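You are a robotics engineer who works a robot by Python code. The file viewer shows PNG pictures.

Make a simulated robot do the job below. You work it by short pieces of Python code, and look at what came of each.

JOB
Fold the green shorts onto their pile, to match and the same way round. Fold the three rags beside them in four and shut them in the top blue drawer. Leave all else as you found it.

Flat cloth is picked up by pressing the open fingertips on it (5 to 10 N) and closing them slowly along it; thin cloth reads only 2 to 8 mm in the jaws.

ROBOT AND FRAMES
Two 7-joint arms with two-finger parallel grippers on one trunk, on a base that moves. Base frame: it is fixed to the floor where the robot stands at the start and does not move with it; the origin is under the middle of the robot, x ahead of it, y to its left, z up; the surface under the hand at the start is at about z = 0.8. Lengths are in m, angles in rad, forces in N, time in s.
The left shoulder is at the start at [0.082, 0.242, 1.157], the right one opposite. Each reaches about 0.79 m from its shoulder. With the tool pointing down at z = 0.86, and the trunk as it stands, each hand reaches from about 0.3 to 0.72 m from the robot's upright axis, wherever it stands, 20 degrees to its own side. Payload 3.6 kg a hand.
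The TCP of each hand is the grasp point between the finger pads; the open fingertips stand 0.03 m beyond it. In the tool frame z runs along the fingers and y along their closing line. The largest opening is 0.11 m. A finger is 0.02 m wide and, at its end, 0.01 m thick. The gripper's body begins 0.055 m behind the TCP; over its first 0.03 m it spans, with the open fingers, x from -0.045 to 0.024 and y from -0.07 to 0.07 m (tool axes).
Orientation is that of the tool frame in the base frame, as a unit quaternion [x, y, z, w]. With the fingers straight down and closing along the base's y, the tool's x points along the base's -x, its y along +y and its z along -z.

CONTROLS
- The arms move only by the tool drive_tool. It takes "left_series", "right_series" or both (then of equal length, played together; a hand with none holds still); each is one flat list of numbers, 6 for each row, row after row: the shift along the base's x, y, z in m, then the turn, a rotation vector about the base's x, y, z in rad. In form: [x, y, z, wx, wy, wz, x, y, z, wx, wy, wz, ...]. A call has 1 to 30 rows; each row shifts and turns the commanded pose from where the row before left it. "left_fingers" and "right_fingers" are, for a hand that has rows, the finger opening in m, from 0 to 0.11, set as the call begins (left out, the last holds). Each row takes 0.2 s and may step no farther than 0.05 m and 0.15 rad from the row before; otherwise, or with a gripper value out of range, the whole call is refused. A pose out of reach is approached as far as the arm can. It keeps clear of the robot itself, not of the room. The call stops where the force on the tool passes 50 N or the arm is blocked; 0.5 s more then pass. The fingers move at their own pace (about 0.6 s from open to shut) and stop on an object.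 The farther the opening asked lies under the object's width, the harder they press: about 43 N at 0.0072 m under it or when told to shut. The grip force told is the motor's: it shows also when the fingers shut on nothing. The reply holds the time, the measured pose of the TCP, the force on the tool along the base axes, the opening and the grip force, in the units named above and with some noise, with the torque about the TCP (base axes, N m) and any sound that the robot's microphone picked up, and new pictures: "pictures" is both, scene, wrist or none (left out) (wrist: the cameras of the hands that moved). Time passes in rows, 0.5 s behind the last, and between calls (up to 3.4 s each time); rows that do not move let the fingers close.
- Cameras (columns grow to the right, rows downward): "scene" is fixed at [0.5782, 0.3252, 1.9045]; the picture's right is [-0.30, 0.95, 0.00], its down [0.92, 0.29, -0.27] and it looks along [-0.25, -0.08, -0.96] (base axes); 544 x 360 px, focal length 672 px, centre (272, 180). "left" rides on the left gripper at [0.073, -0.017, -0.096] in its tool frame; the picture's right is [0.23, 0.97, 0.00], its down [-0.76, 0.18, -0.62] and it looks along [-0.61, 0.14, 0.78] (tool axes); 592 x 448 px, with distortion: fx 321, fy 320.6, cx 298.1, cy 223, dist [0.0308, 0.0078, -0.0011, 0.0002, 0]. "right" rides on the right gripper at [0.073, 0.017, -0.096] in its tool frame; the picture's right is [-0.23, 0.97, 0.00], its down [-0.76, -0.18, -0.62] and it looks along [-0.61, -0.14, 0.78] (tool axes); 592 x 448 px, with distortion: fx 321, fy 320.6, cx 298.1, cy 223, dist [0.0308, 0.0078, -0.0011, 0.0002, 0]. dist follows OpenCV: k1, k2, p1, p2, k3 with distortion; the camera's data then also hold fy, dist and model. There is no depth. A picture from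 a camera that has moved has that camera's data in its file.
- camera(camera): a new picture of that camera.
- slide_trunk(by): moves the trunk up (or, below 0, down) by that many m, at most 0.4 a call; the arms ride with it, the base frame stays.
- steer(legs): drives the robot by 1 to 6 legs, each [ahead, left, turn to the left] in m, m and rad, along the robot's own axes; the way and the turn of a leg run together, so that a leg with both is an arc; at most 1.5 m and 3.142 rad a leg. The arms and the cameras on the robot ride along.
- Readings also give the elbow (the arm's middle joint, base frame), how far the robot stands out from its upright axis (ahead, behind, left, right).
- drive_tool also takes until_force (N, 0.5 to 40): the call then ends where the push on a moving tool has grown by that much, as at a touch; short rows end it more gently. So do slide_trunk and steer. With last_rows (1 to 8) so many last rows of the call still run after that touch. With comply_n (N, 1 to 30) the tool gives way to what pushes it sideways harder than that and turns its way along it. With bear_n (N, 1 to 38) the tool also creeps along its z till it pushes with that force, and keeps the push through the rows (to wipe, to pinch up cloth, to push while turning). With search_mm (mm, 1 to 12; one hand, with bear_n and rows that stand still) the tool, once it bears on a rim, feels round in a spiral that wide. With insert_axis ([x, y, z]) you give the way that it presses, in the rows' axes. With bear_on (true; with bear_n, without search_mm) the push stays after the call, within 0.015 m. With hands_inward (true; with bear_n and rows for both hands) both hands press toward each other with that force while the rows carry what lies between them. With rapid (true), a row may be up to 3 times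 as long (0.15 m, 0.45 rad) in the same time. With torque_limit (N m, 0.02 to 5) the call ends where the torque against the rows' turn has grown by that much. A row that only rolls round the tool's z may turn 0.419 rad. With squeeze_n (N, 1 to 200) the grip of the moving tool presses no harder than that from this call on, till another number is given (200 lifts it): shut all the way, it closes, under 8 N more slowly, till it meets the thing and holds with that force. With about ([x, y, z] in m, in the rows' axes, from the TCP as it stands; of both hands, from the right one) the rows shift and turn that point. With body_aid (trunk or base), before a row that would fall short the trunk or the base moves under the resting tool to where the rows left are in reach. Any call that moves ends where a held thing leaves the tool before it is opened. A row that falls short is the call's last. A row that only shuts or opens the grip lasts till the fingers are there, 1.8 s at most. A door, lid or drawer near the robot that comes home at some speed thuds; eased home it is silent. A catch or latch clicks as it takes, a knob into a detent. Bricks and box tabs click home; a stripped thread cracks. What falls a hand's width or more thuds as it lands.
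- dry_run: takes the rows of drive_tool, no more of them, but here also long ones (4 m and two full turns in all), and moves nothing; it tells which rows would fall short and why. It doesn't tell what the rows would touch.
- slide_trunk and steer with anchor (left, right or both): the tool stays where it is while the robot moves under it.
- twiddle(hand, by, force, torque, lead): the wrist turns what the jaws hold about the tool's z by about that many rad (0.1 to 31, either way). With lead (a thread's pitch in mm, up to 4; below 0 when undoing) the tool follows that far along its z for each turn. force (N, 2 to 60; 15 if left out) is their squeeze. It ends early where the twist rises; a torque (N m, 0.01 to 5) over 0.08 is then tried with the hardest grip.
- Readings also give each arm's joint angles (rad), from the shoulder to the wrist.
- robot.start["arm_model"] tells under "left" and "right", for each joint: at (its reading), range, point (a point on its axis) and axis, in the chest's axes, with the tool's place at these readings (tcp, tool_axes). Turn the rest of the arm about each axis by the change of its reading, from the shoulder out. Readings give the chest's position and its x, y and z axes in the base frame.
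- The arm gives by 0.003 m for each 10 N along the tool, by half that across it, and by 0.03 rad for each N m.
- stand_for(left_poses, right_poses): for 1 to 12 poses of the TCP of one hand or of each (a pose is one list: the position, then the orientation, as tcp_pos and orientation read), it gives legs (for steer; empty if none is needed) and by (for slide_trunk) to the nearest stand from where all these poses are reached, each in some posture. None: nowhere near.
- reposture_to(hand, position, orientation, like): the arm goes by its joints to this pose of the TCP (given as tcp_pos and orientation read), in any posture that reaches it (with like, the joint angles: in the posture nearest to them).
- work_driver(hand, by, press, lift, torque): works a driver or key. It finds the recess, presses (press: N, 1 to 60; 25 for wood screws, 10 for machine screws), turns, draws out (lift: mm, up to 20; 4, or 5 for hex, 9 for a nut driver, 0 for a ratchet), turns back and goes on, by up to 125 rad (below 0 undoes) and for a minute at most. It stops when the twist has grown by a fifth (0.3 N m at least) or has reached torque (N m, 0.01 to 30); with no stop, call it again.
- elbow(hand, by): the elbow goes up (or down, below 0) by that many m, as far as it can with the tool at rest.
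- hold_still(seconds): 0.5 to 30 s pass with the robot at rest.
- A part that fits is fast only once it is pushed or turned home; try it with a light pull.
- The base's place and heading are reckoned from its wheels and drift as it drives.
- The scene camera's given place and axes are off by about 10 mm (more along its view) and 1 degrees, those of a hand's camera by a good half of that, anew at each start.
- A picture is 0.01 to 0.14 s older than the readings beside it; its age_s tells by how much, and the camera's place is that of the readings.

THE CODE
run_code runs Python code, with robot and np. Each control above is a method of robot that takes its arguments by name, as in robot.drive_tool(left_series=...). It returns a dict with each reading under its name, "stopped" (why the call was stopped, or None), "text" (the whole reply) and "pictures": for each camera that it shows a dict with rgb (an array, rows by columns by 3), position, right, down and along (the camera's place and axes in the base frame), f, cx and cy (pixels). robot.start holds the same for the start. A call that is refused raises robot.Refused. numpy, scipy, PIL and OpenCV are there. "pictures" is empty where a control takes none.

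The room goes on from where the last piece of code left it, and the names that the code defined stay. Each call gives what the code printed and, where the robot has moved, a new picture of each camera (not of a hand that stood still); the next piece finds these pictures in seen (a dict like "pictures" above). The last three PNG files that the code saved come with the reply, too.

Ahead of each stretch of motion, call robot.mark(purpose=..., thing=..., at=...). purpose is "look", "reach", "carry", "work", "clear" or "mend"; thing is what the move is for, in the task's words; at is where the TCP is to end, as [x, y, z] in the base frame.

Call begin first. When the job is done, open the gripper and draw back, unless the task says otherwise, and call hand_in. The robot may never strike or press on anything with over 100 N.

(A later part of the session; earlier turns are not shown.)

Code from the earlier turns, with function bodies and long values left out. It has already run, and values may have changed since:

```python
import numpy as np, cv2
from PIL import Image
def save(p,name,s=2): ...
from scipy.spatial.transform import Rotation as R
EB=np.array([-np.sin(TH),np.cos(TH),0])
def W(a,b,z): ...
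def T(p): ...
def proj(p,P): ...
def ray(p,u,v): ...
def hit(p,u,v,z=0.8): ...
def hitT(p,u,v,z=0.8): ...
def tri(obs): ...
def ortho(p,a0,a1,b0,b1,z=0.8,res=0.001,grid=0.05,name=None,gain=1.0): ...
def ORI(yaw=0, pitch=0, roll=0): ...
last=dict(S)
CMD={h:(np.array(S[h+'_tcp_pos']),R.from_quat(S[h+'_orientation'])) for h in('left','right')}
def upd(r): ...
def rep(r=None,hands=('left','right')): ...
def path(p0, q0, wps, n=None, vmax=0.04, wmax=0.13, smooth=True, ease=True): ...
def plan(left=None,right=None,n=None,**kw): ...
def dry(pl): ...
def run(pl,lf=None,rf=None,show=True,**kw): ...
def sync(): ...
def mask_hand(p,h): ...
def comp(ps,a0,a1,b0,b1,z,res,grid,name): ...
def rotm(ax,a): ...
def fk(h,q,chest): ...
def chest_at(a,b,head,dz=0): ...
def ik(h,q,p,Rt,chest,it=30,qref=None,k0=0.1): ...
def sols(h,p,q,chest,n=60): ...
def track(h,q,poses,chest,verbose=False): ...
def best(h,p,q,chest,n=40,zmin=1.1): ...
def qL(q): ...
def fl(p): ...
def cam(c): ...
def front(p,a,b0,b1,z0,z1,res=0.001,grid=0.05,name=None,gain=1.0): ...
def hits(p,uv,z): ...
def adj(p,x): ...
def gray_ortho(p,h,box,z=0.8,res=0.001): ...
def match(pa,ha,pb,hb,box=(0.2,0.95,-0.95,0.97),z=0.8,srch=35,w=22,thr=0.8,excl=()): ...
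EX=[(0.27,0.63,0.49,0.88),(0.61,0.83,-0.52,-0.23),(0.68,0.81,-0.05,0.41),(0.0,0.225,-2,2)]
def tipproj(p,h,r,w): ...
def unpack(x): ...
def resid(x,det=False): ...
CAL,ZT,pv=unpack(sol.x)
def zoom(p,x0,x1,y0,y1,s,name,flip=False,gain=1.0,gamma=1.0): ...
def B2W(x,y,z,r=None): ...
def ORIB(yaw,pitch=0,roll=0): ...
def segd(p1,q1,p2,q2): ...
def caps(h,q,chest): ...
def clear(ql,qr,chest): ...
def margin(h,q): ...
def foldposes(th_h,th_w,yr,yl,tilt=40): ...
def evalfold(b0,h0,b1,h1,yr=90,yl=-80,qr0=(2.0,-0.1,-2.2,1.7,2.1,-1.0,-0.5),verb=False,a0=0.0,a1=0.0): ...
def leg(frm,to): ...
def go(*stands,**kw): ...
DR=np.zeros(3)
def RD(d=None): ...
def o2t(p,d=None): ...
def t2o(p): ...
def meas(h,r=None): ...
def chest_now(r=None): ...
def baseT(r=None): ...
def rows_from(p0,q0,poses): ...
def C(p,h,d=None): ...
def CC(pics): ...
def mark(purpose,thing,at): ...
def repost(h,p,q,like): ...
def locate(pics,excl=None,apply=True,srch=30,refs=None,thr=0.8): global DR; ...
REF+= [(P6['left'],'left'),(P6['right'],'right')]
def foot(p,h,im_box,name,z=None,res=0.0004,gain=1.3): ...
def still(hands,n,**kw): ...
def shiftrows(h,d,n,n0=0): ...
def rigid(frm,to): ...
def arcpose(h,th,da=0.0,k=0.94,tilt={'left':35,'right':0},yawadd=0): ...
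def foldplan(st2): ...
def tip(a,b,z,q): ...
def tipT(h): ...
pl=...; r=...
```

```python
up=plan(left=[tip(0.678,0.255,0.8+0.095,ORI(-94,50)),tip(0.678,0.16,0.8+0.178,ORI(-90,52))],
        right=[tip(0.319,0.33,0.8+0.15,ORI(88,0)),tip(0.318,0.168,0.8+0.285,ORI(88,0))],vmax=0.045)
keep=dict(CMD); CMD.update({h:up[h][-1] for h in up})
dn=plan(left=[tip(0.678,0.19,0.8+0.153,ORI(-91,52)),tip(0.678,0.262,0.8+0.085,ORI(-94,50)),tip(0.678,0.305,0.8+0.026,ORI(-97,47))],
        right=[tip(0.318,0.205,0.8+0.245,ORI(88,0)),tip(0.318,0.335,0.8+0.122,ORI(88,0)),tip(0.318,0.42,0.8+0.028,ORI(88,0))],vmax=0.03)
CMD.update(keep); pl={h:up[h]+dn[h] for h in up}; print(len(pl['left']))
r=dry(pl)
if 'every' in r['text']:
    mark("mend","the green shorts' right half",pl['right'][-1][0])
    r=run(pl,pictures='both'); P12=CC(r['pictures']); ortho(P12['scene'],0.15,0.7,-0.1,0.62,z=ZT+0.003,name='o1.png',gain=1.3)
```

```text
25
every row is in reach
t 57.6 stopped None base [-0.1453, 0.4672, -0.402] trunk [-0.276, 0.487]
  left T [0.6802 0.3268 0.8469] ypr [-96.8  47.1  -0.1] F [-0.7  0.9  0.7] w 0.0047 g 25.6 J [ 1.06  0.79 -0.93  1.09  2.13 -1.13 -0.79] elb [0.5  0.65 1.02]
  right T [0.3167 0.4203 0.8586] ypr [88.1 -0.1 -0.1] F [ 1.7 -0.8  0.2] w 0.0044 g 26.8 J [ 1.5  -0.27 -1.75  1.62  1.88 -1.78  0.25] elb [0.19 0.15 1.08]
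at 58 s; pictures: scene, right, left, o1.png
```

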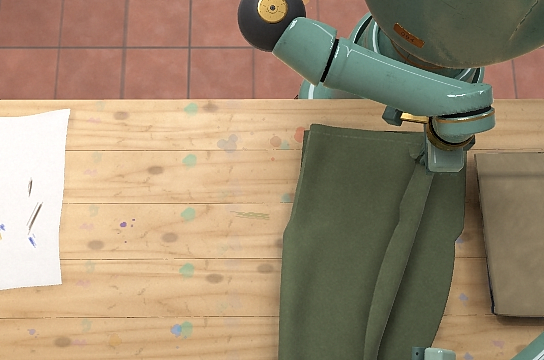

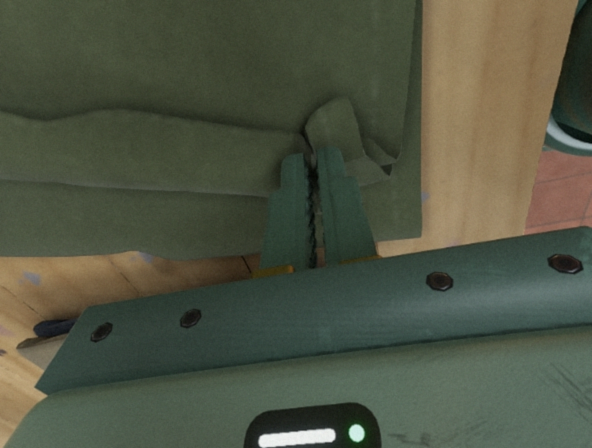

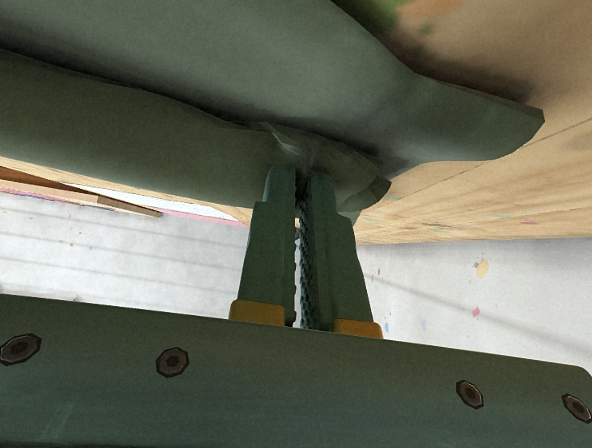

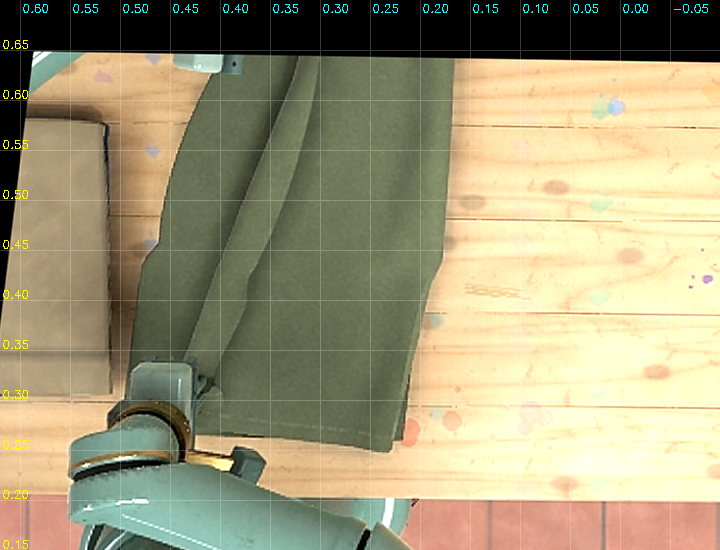

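```python
pl=plan(left=[tip(0.678,0.335,0.8+0.045,ORI(-95,45)),(W(0.66,0.45,0.99),ORI(-85,5))],right=[tip(0.318,0.44,0.8+0.06,ORI(88,0)),(W(0.33,0.36,1.0),ORI(60,0))],vmax=0.035)
pl={h:[CMD[h]]*2+pl[h] for h in pl}
r=dry(pl)
if 'every' in r['text']:
    mark("clear","the green shorts",pl['right'][-1][0])
    r=run(pl,lf=0.05,rf=0.05,pictures='both'); raw13=r['pictures']; P13=CC(raw13); ortho(P13['scene'],0.15,0.7,-0.1,0.62,z=ZT+0.003,name='o1.png',gain=1.3)
    ortho(P13['left'],0.4,0.85,0.05,0.55,z=ZT+0.008,name='o2.png',gain=1.3,res=0.0006)
```

```text
every row is in reach
t 61.3 stopped None base [-0.1453, 0.4672, -0.402] trunk [-0.276, 0.487]
  left T [0.6593 0.4496 0.9905] ypr [-85.    5.2   0.4] F [ 0.3  0.1 -0.4] w 0.0498 g 0.0 J [ 1.57  1.05 -1.26  1.53  2.17 -2.01  0.33] elb [0.52 0.7  1.14]
  right T [0.3292 0.3605 1.0014] ypr [60.2  0.  -0.2] F [ 0.  -0.2  0.3] w 0.0505 g 0.0 J [ 1.88 -0.11 -1.59  1.71  2.28 -1.84  0.67] elb [0.18 0.1  1.2 ]
at 61 s; pictures: scene, right, left, o1.png, o2.png
```

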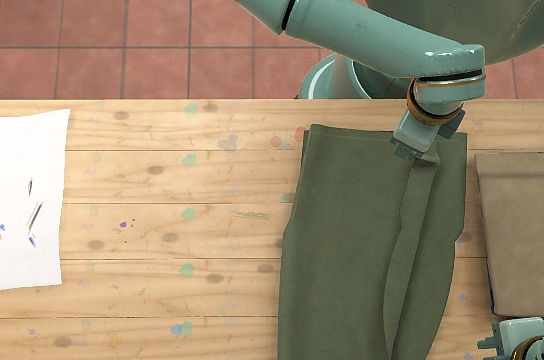

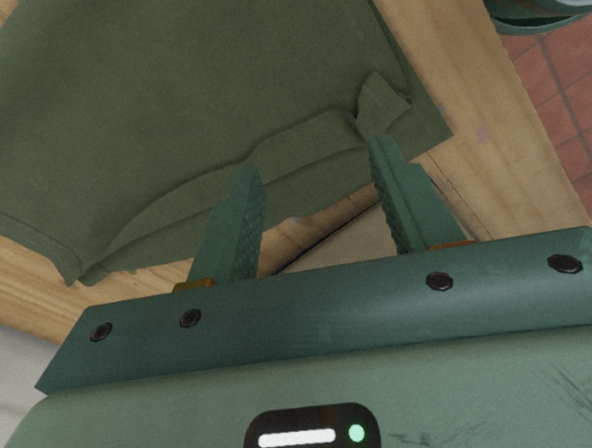

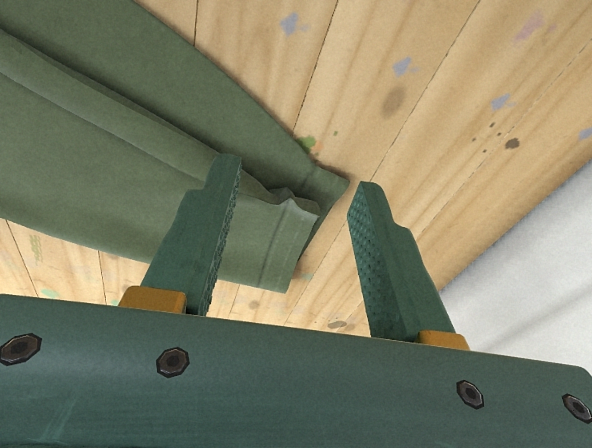

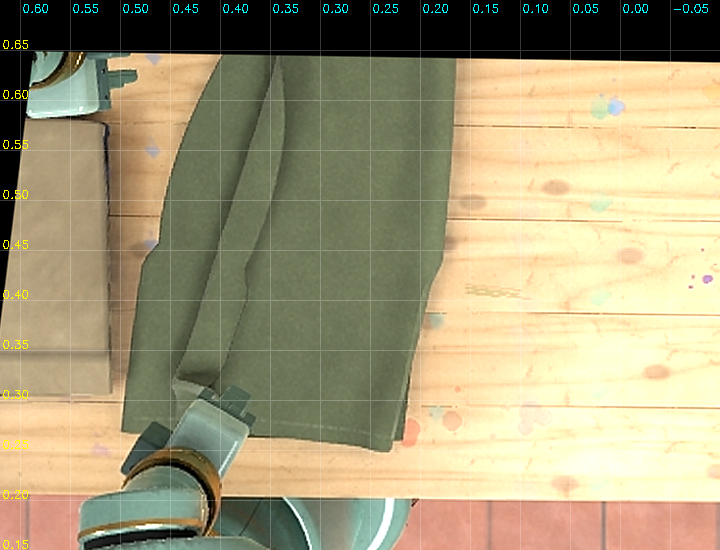

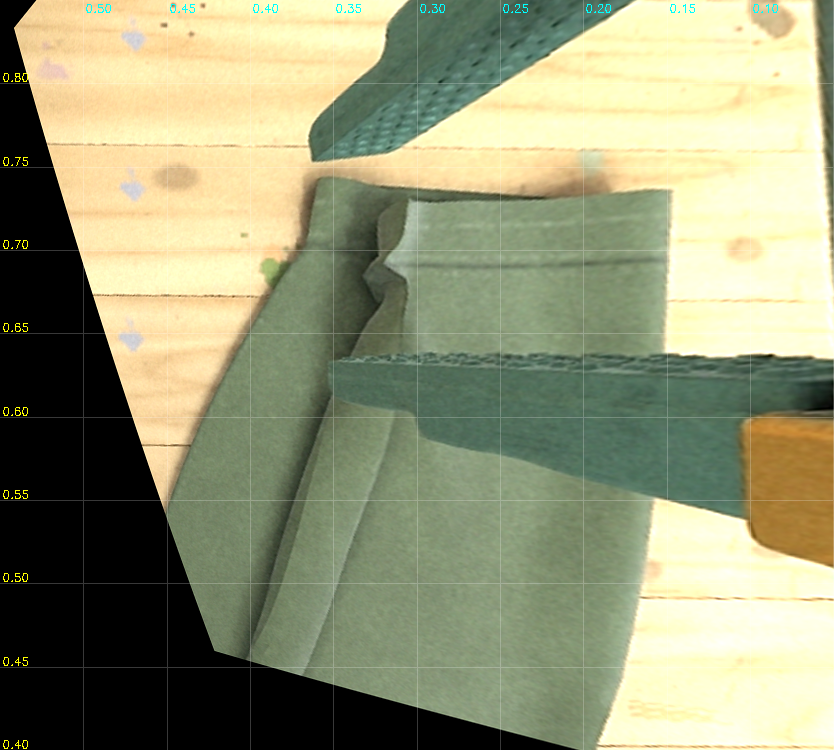

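```python
zoom(P13['right'],40,470,40,310,3,'o1.png',gain=2.0,gamma=1.1)
zoom(P13['left'],0,380,10,310,3,'o2.png',gain=1.5,gamma=1.1)
ortho(P13['right'],0.2,0.8,0.15,0.6,z=ZT+0.01,name='o3.png',gain=2.0,res=0.0006)
locate(raw13,excl=EX+[(0.2,0.77,0.13,0.52)],apply=False,srch=15)
```

```text
n 23 inl 23 shift [-0.0032 -0.0023  0.    ] deg 0.6 at [0.84 0.36 0.  ]
   left 23 [-0.0041 -0.0022  0.    ]
at 61 s; pictures: o1.png, o2.png, o3.png
```

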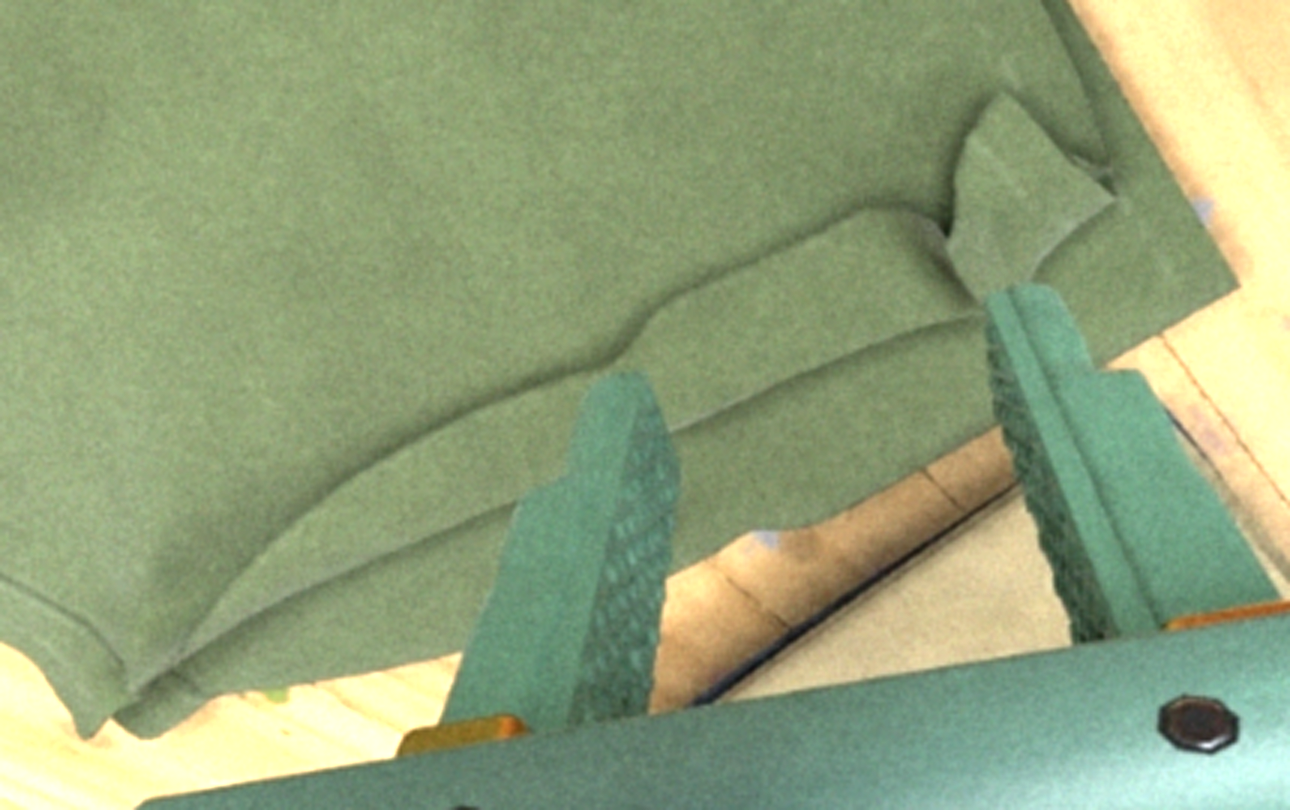

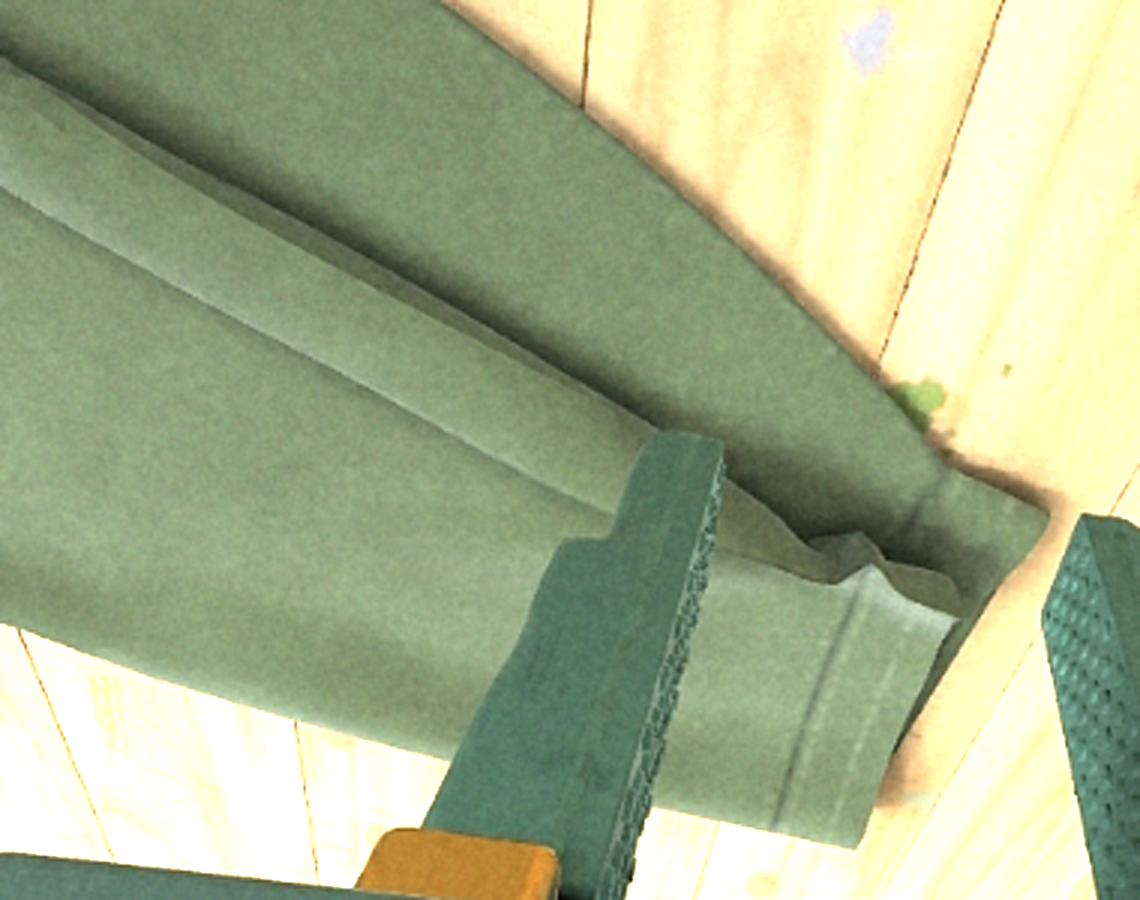

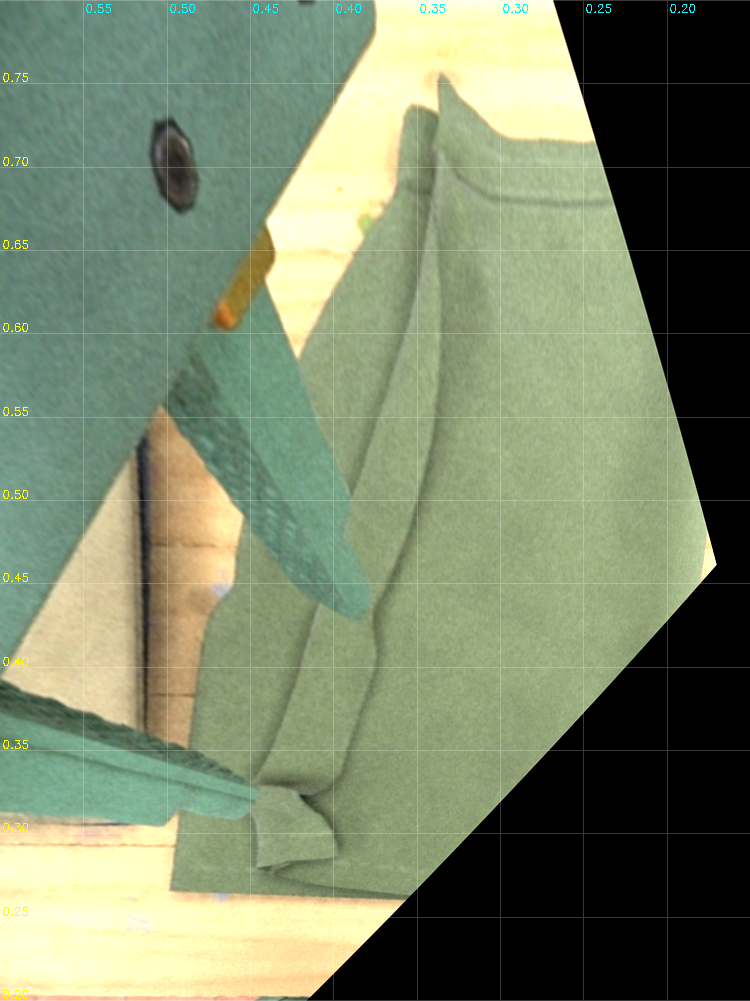

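```python
DR[:2]+=W(-0.001,-0.001,0)[:2]; sync()
qr,ql=ORI(76,0),ORI(-104,0)
pl=plan(left=[(W(0.55,0.325,0.89),ql),(W(0.5425,0.312,0.842),ql)],right=[(W(0.336,0.362,0.89),qr),(W(0.336,0.362,0.841),qr)])
keep=dict(CMD); CMD.update({h:pl[h][-1] for h in pl})
sw=plan(left=[(W(0.568,0.412,0.843),ql),(W(0.575,0.44,0.852),ql)],right=[(W(0.334,0.452,0.842),qr),(W(0.333,0.469,0.846),qr)],vmax=0.018); CMD.update(keep)
r=dry({h:pl[h]+sw[h] for h in pl})
if 'every' in r['text']:
    mark("mend","the turned-back edge of the green shorts",pl['right'][-1][0])
    r=run(pl,lf=0.11,rf=0.07,pictures='wrist')
```

```text
every row is in reach
t 64.1 stopped None base [-0.1453, 0.4672, -0.402] trunk [-0.276, 0.487]
  left T [0.5431 0.3123 0.8415] ypr [-103.8   -0.3   -0.4] F [ 0.  -0.2 -0.1] w 0.11 g 0.0 J [ 1.36  0.64 -1.4   1.51  1.84 -1.8   0.29] elb [0.51 0.58 1.06]
  right T [0.3356 0.3622 0.8404] ypr [75.5  0.1  0.2] F [0.2 0.  0.3] w 0.0695 g 0.0 J [ 1.47 -0.14 -1.74  1.59  1.84 -1.74  0.3 ] elb [0.17 0.12 1.07]
at 64 s; pictures: scene, right, left
```

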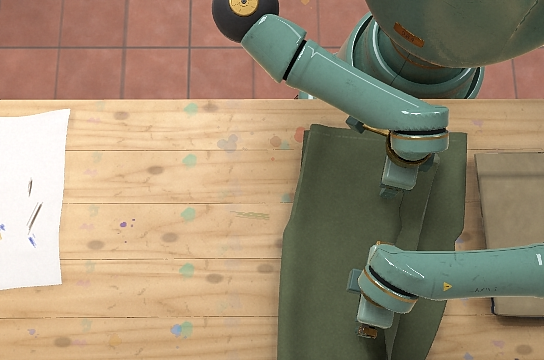

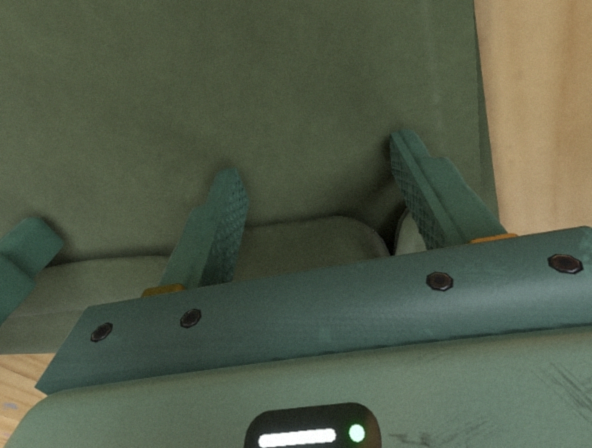

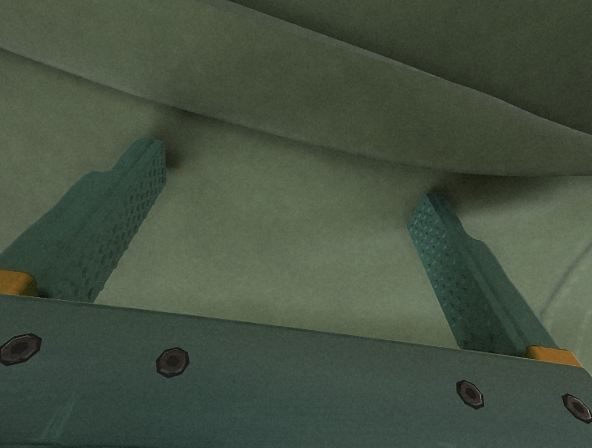

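```python
sw=plan(left=[(W(0.546,0.325,0.839),ql),(W(0.568,0.412,0.841),ql),(W(0.575,0.44,0.850),ql)],right=[(W(0.336,0.372,0.838),qr),(W(0.334,0.452,0.840),qr),(W(0.333,0.469,0.844),qr)],vmax=0.016)
mark("mend","the turned-back edge of the green shorts",sw['right'][-1][0])
r=run(sw,pictures='both'); P14=CC(r['pictures']); ortho(P14['scene'],0.15,0.7,-0.1,0.62,z=ZT+0.003,name='o1.png',gain=1.3)
```

```text
t 66.6 stopped None base [-0.1453, 0.4672, -0.402] trunk [-0.276, 0.487]
  left T [0.576  0.4398 0.8501] ypr [-103.8   -0.3   -0.4] F [-0.2 -0.2 -0.2] w 0.11 g 0.0 J [ 1.29  1.02 -1.35  1.75  1.85 -1.75  0.13] elb [0.51 0.7  1.08]
  right T [0.3329 0.4681 0.8437] ypr [76.1  0.2  0.3] F [ 0.2 -0.1  0.2] w 0.0695 g 0.1 J [ 1.2  -0.41 -1.59  1.41  1.75 -2.07  0.48] elb [0.18 0.21 1.02]
at 67 s; pictures: scene, right, left, o1.png
```

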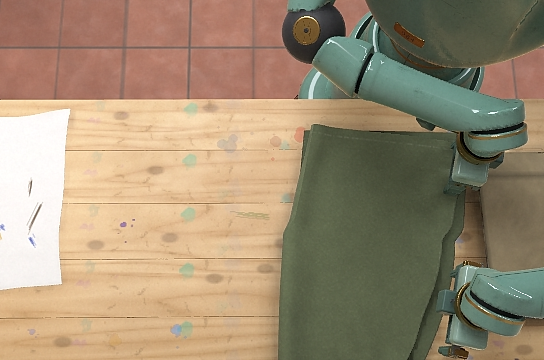

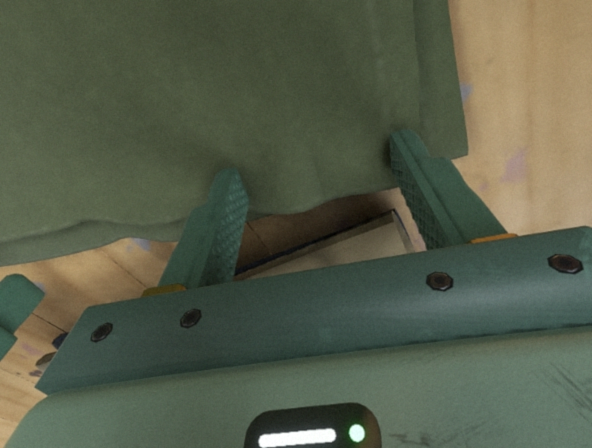

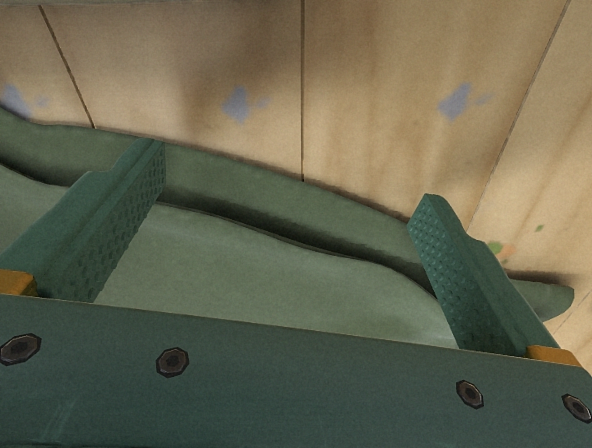

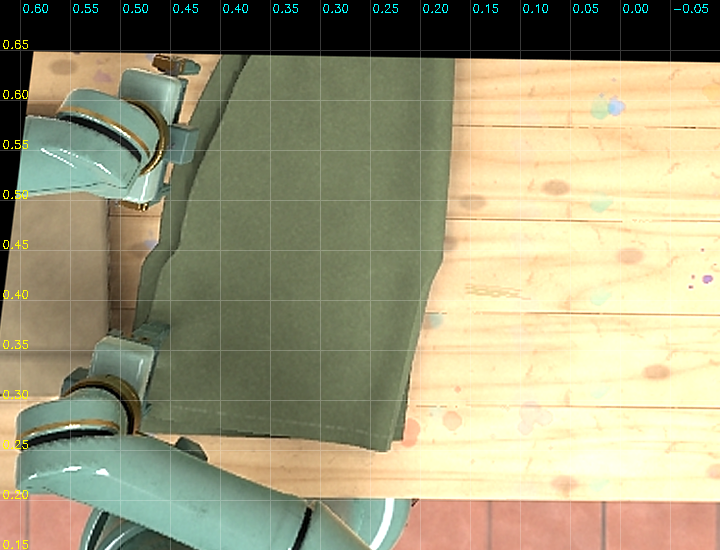

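```python
def RB(x,y,z):
    a,b,h=baseT(); h=np.radians(h); return W(a+x*np.cos(h)-y*np.sin(h),b+x*np.sin(h)+y*np.cos(h),z)
def OB(yaw,pitch=0,roll=0): return ORI(yaw+baseT()[2],pitch,roll)
pl=plan(left=[(W(0.575,0.445,0.90),ql),(RB(0.57,0.16,0.99),OB(-32,12))],right=[(W(0.335,0.45,0.89),qr),(RB(0.57,-0.16,0.99),OB(32,12))],vmax=0.045)
r=dry(pl)
if 'every' in r['text']:
    mark("reach","the waistband of the green shorts",W(0.70,0.34,0.83))
    r=run(pl,lf=0.05,rf=0.05)
    r=go((-0.003,0.265,0))
    raw15={'scene':r['pictures']['scene'],'left':cam('left'),'right':cam('right')}
    locate(raw15,excl=EX+[(0.2,0.77,0.13,0.52)],srch=25); P15=CC(raw15)
    a=ortho(P15['left'],0.5,0.8,0.1,0.5,z=ZT+0.008,gain=1.3,res=0.0006,grid=0.02); b=ortho(P15['right'],0.5,0.8,0.1,0.5,z=ZT+0.008,gain=1.6,res=0.0006,grid=0.02)
    Image.fromarray(np.hstack([a,b])).save('o1.png')
```

```text
every row is in reach
t 69.8 stopped None base [-0.1453, 0.4673, -0.402] trunk [-0.276, 0.487]
  left T [0.5386 0.2578 0.9894] ypr [-71.3  11.7  -0.5] F [ 0.1  0.2 -0.1] w 0.05 g 0.1 J [ 1.64  0.63 -1.38  1.6   2.   -1.83  0.98] elb [0.53 0.57 1.14]
  right T [0.3353 0.0095 0.9894] ypr [-7.3 11.6  0.1] F [-0.1  0.   0.2] w 0.0498 g 0.1 J [ 1.54  0.59 -1.23  1.6   1.97 -1.97  1.04] elb [ 0.01 -0.04  1.11]
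legs [[0.08, -0.22, 0.685]] base [-0.008  0.254 -0.27 ]
t 72.1 stopped None base [-0.081, 0.2359, 0.278] trunk [-0.276, 0.487]
  left T [0.5628 0.413  0.9893] ypr [-32.3  11.8  -0.5] F [0.2 0.3 0.2] w 0.05 g 0.3 J [ 1.64  0.63 -1.38  1.6   2.   -1.83  0.97] elb [0.35 0.64 1.14]
  right T [0.56   0.0924 0.9898] ypr [31.8 11.7 -0. ] F [ 0.2 -0.2  0.5] w 0.0498 g 0.0 J [ 1.54  0.59 -1.23  1.61  1.97 -1.97  1.04] elb [ 0.33 -0.15  1.11]
n 39 inl 31 shift [0.0039 0.0016 0.    ] deg 0.81 at [0.78 0.16 0.  ]
   right 26 [0.007  0.0011 0.    ]
   left 13 [-0.0021  0.0011  0.    ]
DR [ 0.0111 -0.001   0.0324] base [-0.005  0.245  0.536]
at 72 s; pictures: scene, right, left, o1.png
```

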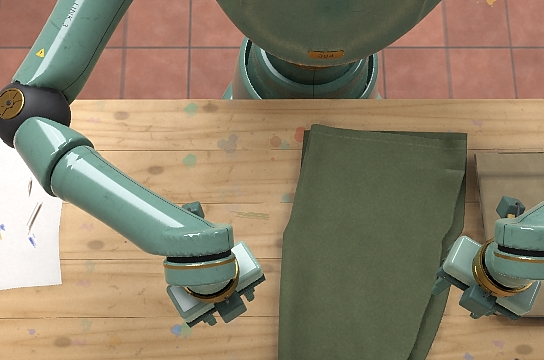

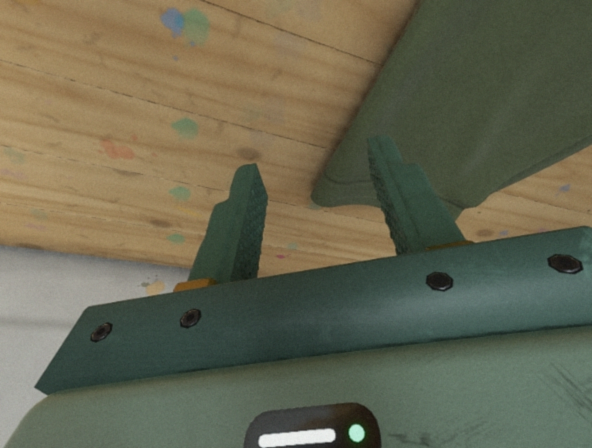

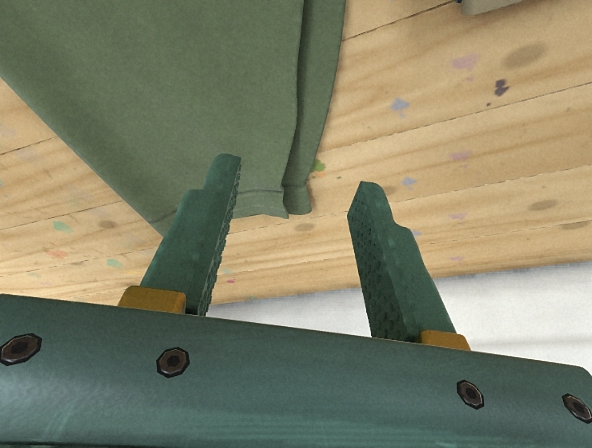

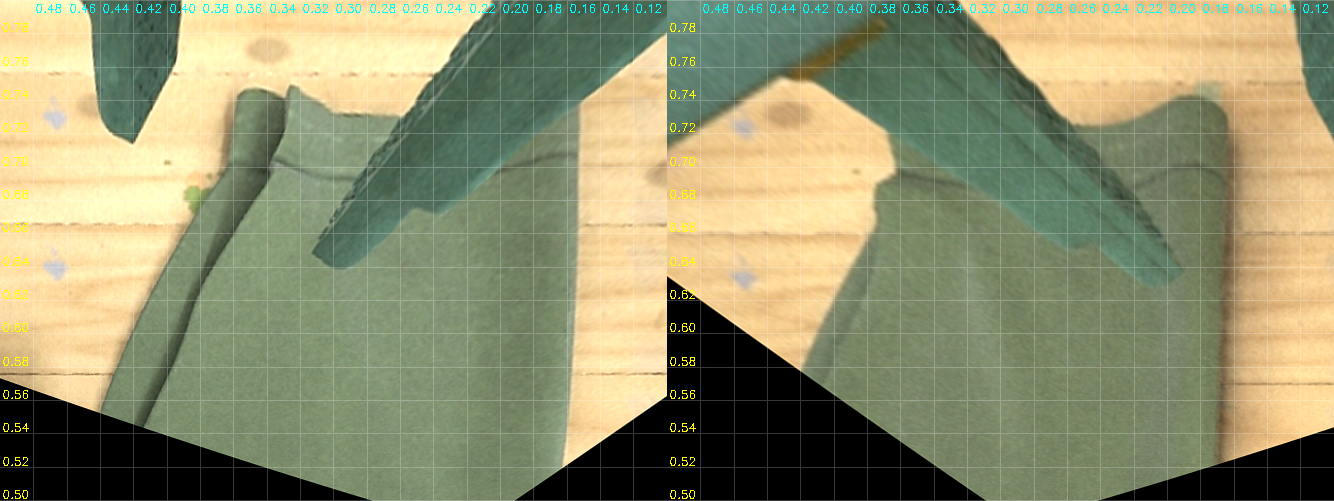

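```python
def con(a,b,z,q):   # lowest fingertip edge (camera side for pitch>0) at (a,b,z)
    xs=0.01*np.sign(-q.apply([1,0,0])[2]) if abs(q.apply([1,0,0])[2])>0.05 else 0
    return (W(a,b,z)-q.apply([xs,0,0.03]),q)
def rotb(deg): return R.from_rotvec(-np.radians(deg)*EB)
for yw,pt in((70,30),(65,32),(60,35)):
    qL_,qR_=ORI(-yw,pt),ORI(yw,pt)
    pl=plan(left=[con(0.675,0.33,0.87,qL_),con(0.68,0.324,0.805,qL_)],right=[con(0.675,0.19,0.87,qR_),con(0.68,0.195,0.805,qR_)])
    ext={'left':[con(0.663,0.317,0.805,qL_),con(0.47,0.317,1.0,rotb(10)*qL_),con(0.45,0.317,0.83,rotb(30)*qL_),con(0.37,0.317,0.825,rotb(25)*qL_)],
         'right':[con(0.663,0.202,0.805,qR_),con(0.47,0.202,1.0,rotb(10)*qR_),con(0.45,0.202,0.83,rotb(30)*qR_),con(0.37,0.202,0.825,rotb(25)*qR_)]}
    print(yw,pt,len(pl['left'])); dry({h:pl[h]+ext[h] for h in pl})
# pile corners
pa,pb,pc=REF[2][0],REF[0][0],REF[3][0]
zoom(pb,460,544,140,330,6,'o1.png',gain=1.3)
for nm,obs in(('waist fold corner',[(pa,375,141),(pb,474.5,153.5)]),('far right',[(pa,193.5,154),(pb,495,315),(pc,459,173)])):
    X,e=tri(obs); print(nm,T(X).round(4),np.round(e,1))
```

```text
70 30 9
every row is in reach
65 32 9
every row is in reach
60 35 9
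every row is in reach
waist fold corner [0.3125 0.5041 0.8198] [0.2 0.2]
far right [0.5779 0.5115 0.8263] [1.9 2.1 4.1]
at 72 s; pictures: scene, o1.png
```

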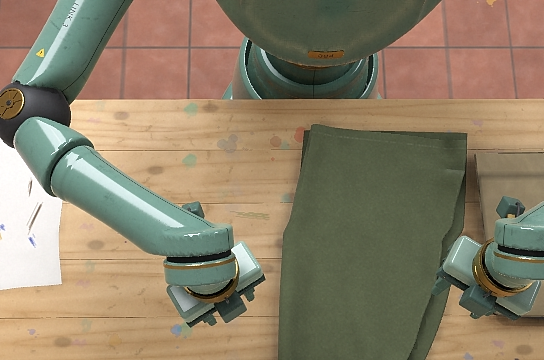

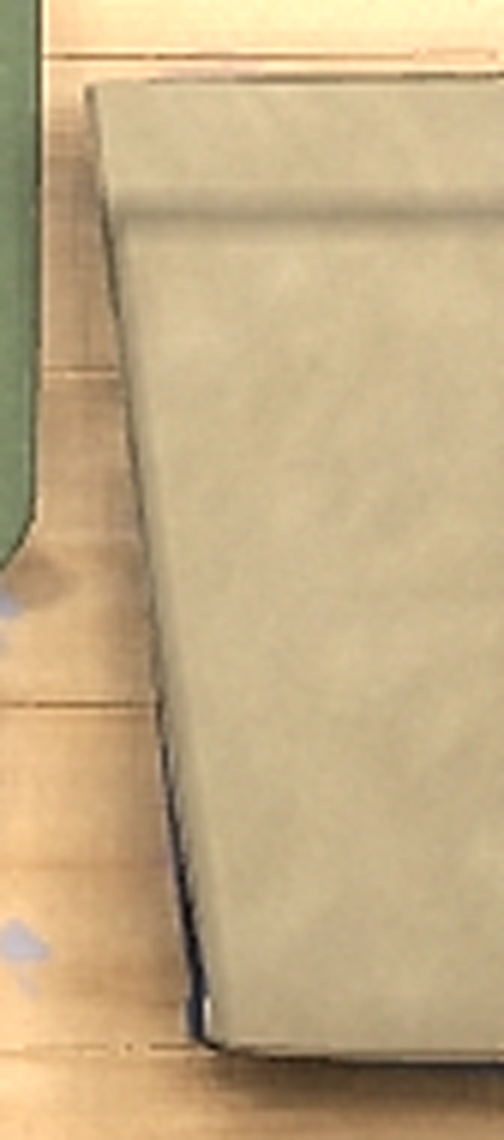

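```python
qL_,qR_=ORI(-72,30),ORI(72,30)
pl=plan(left=[con(0.675,0.33,0.865,qL_),con(0.68,0.324,0.812,qL_)],right=[con(0.675,0.19,0.865,qR_),con(0.68,0.197,0.812,qR_)])
r=dry(pl)
if 'every' in r['text']:
    mark("reach","the waistband of the green shorts",pl['left'][-1][0])
    run(pl)
    try: r=still(('left','right'),6,bear_n=7,insert_axis=[0,0,-1],pictures='wrist')
    except robot.Refused as ex:
        print('refused',ex); r=still(('left','right'),6,bear_n=7,pictures='wrist')
    for h in('left','right'): p,q=meas(h); print(h,T(p+q.apply([0.01,0,0.03])).round(4),last[h+'_moment'])
```

```text
every row is in reach
t 75.1 stopped None base [-0.0812, 0.2361, 0.278] trunk [-0.276, 0.487]
  left T [0.6776 0.3296 0.8424] ypr [-72.3  29.9   0.1] F [-0.2  0.2  0.9] w 0.05 g 0.0 J [ 1.36  0.08 -1.04  0.48  1.81 -1.37 -0.66] elb [0.38 0.48 1.06]
  right T [0.6791 0.1902 0.8423] ypr [71.8 30.   0.3] F [ 0.6 -0.1  0.4] w 0.0498 g 0.0 J [ 1.36  0.   -0.92  0.41  1.68 -1.37 -0.66] elb [0.36 0.02 1.06]
t 76.8 stopped None base [-0.0812, 0.2361, 0.278] trunk [-0.276, 0.487]
  left T [0.6768 0.3292 0.8347] ypr [-72.4  29.8   0.2] F [0.1 0.2 3.1] w 0.05 g 0.0 J [ 1.36  0.05 -1.04  0.42  1.8  -1.35 -0.72] elb [0.38 0.47 1.06]
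  right T [0.6797 0.1903 0.8343] ypr [71.8 30.1 -0. ] F [-1.  -0.7  6. ] w 0.0496 g 0.1 J [ 1.38 -0.05 -0.9   0.28  1.68 -1.33 -0.75] elb [0.37 0.04 1.07]
left [0.6788 0.3233 0.8037] [0.01, -0.04, -0.01]
right [0.6817 0.1964 0.8033] [-0.01, -0.01, 0.03]
at 77 s; pictures: scene, right, left
```

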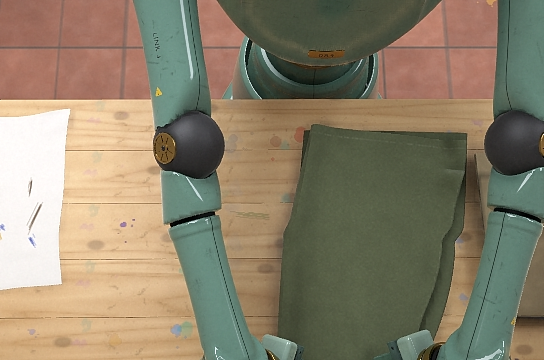

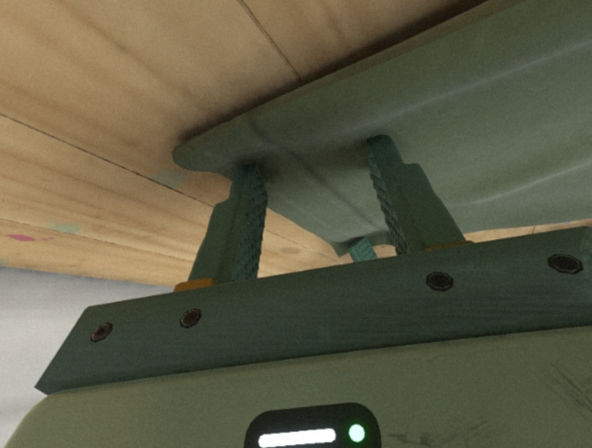

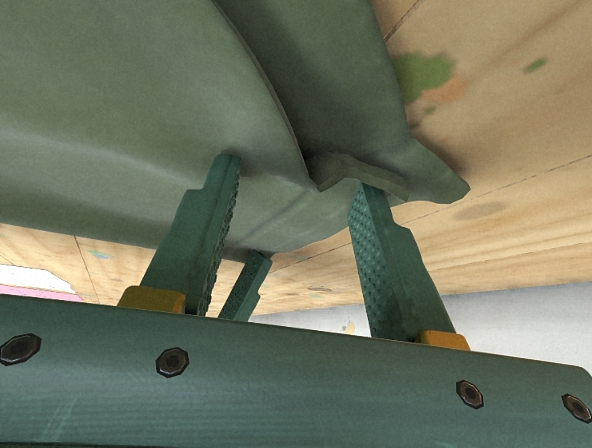

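```python
r=still(('left','right'),3,bear_n=8,insert_axis=[0,0,-1])
mark("work","pinch the waistband of the green shorts",CMD['left'][0])
pl={'left':shiftrows('left',W(-0.016,-0.003,0),4,3),'right':shiftrows('right',W(-0.016,0.003,0),4,3)}
r=run(pl,lf=0.0,rf=0.0,bear_n=8,insert_axis=[0,0,-1],squeeze_n=35,pictures='wrist')
```

```text
t 77.7 stopped None base [-0.0812, 0.2361, 0.278] trunk [-0.276, 0.487]
  left T [0.677  0.3291 0.8338] ypr [-72.5  29.9   0.4] F [-1.6  0.2  6.9] w 0.05 g 0.1 J [ 1.37  0.04 -1.03  0.39  1.8  -1.35 -0.74] elb [0.38 0.47 1.06]
  right T [0.6795 0.1904 0.834 ] ypr [72.  30.2 -0.1] F [-1.  -1.3  8.7] w 0.0496 g 0.0 J [ 1.39 -0.06 -0.9   0.25  1.68 -1.32 -0.77] elb [0.37 0.04 1.07]
t 79.6 stopped None base [-0.0812, 0.2361, 0.278] trunk [-0.276, 0.487]
  left T [0.6608 0.3249 0.8331] ypr [-72.   30.3   0.1] F [-1.2 -1.6  8.7] w 0.0027 g 36.4 J [ 1.3   0.16 -1.06  0.69  1.77 -1.35 -0.56] elb [0.37 0.51 1.04]
  right T [0.6626 0.1946 0.8347] ypr [71.8 30.8 -0.3] F [1.4 2.  7.7] w 0.0044 g 42.9 J [ 1.27  0.09 -0.94  0.67  1.64 -1.37 -0.52] elb [ 0.35 -0.01  1.03]
at 80 s; pictures: scene, right, left
```

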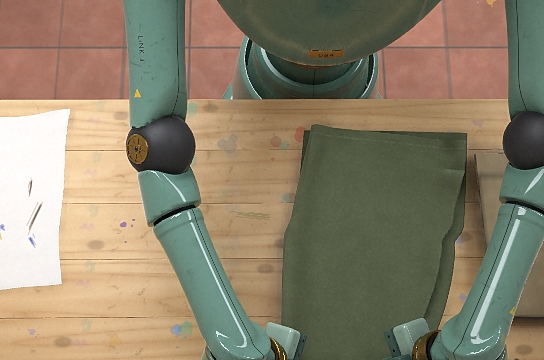

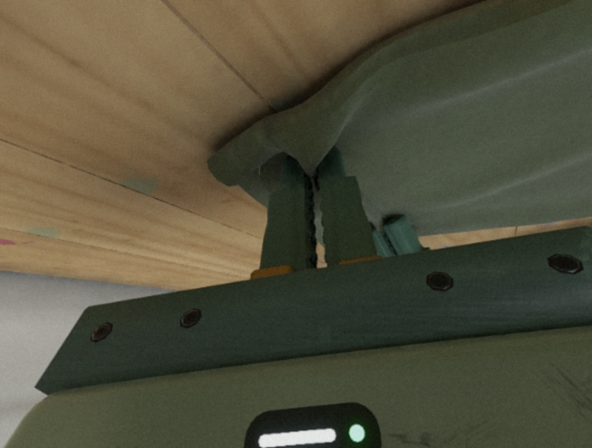

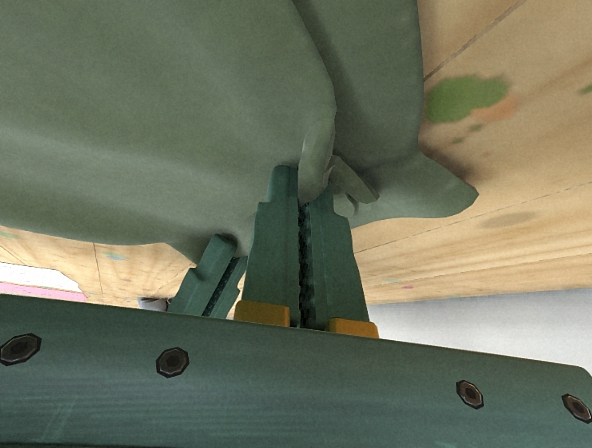

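```python
mark("mend","the waistband's outer end",W(0.697,0.343,0.83))
pl={'left':shiftrows('left',W(0.014,0.003,0.0008),3,1)}
run(pl,lf=0.05,show=False)
qL2=ORI(-20,30,-3.5)
print('finger heights',[ (qL2.apply([0.01,s*0.0325,0.03])).round(4) for s in(-1,1)])
pl=plan(left=[con(0.678,0.327,0.835,qL_),con(0.69,0.342,0.84,ORI(-35,30)),con(0.697,0.344,0.825,qL2)])
r=dry(pl)
if 'every' in r['text']:
    r=run(pl,lf=0.058,pictures='wrist'); P16=CC(r['pictures'])
def foot(p,h,im_box,name,z=None,res=0.0004,gain=1.3):
    z=ZT+0.004 if z is None else z
    im=ortho(p,*im_box,z=z,res=res,grid=0.02,gain=gain); pos,q=meas(h); w=last[h+'_width']
    for s in(-1,1):
        c=[T(pos+q.apply([x,s*(w/2+t),0.03])) for x,t in((.01,0),(.01,.01),(-.01,.01),(-.01,0))]
        pp=np.array([[(im_box[3]-v[1])/res,(im_box[1]-v[0])/res] for v in c]).astype(np.int32)
        cv2.polylines(im,[pp],True,(255,0,0),1); cv2.line(im,tuple(map(int,pp[0])),tuple(map(int,pp[1])),(255,255,0),2)
    if name: Image.fromarray(im).save(name)
    return im
_=foot(P16['left'],'left',(0.6,0.8,0.24,0.44),'o1.png',z=ZT+0.006)
```

```text
finger heights [array([ 0.0037, -0.0345, -0.0292]), array([ 0.0088,  0.0302, -0.0327])]
every row is in reach
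t 83.6 stopped None base [-0.0812, 0.2361, 0.278] trunk [-0.276, 0.487]
  left T [0.6926 0.3499 0.8525] ypr [-20.4  29.6  -3.4] F [-0.3  0.7  0.4] w 0.0581 g 0.1 J [ 1.32  0.26 -1.22  0.95  1.34 -1.18  0.61] elb [0.37 0.53 1.04]
at 84 s; pictures: scene, left, o1.png
```

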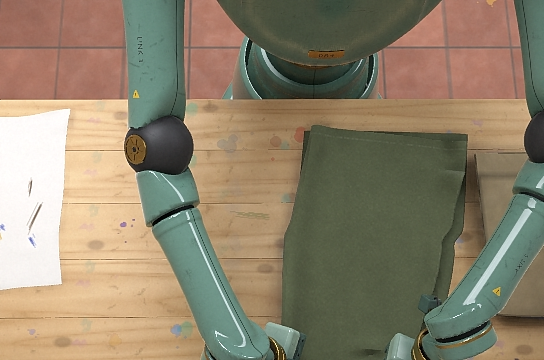

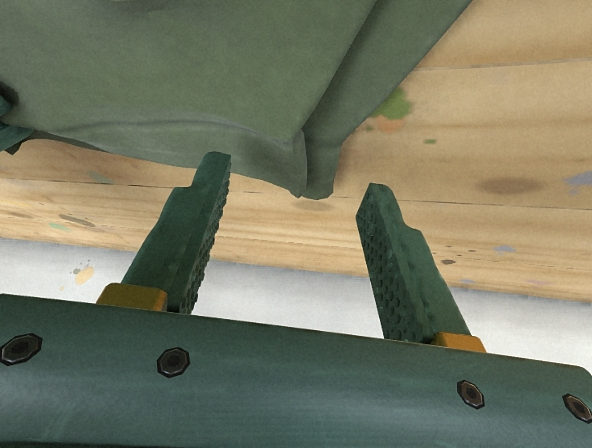

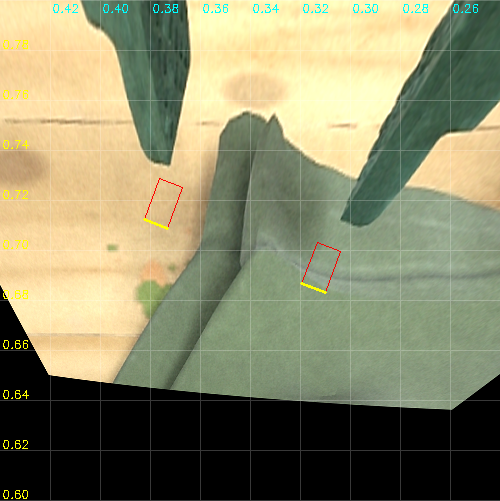

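```python
pl=plan(left=[con(0.692,0.338,0.807,qL2)]); run(pl,show=False)
r=still(('left',),5,bear_n=7,insert_axis=[0,0,-1]); print(last['left_moment'])
pl={'left':shiftrows('left',W(-0.008,-0.023,0),4,3)}
r=run(pl,lf=0.0,bear_n=7,insert_axis=[0,0,-1],squeeze_n=35,pictures='wrist')
zoom(r['pictures']['left'],130,480,60,320,3,'o1.png',gain=1.3)
```

```text
t 85.7 stopped None base [-0.0812, 0.2361, 0.278] trunk [-0.276, 0.487]
  left T [0.687  0.3434 0.8312] ypr [-20.3  29.9  -3.8] F [0.5 0.4 6.7] w 0.0581 g 0.1 J [ 1.29  0.24 -1.22  0.93  1.31 -1.13  0.6 ] elb [0.36 0.53 1.03]
[-0.24, -0.01, -0.01]
t 87.7 stopped None base [-0.0812, 0.2361, 0.278] trunk [-0.276, 0.487]
  left T [0.6787 0.3207 0.8327] ypr [-20.2  29.7  -3.4] F [-0.3  2.5  7.3] w 0.0059 g 40.4 J [ 1.29  0.21 -1.24  0.96  1.26 -1.16  0.68] elb [0.37 0.52 1.03]
at 88 s; pictures: scene, left, o1.png
```

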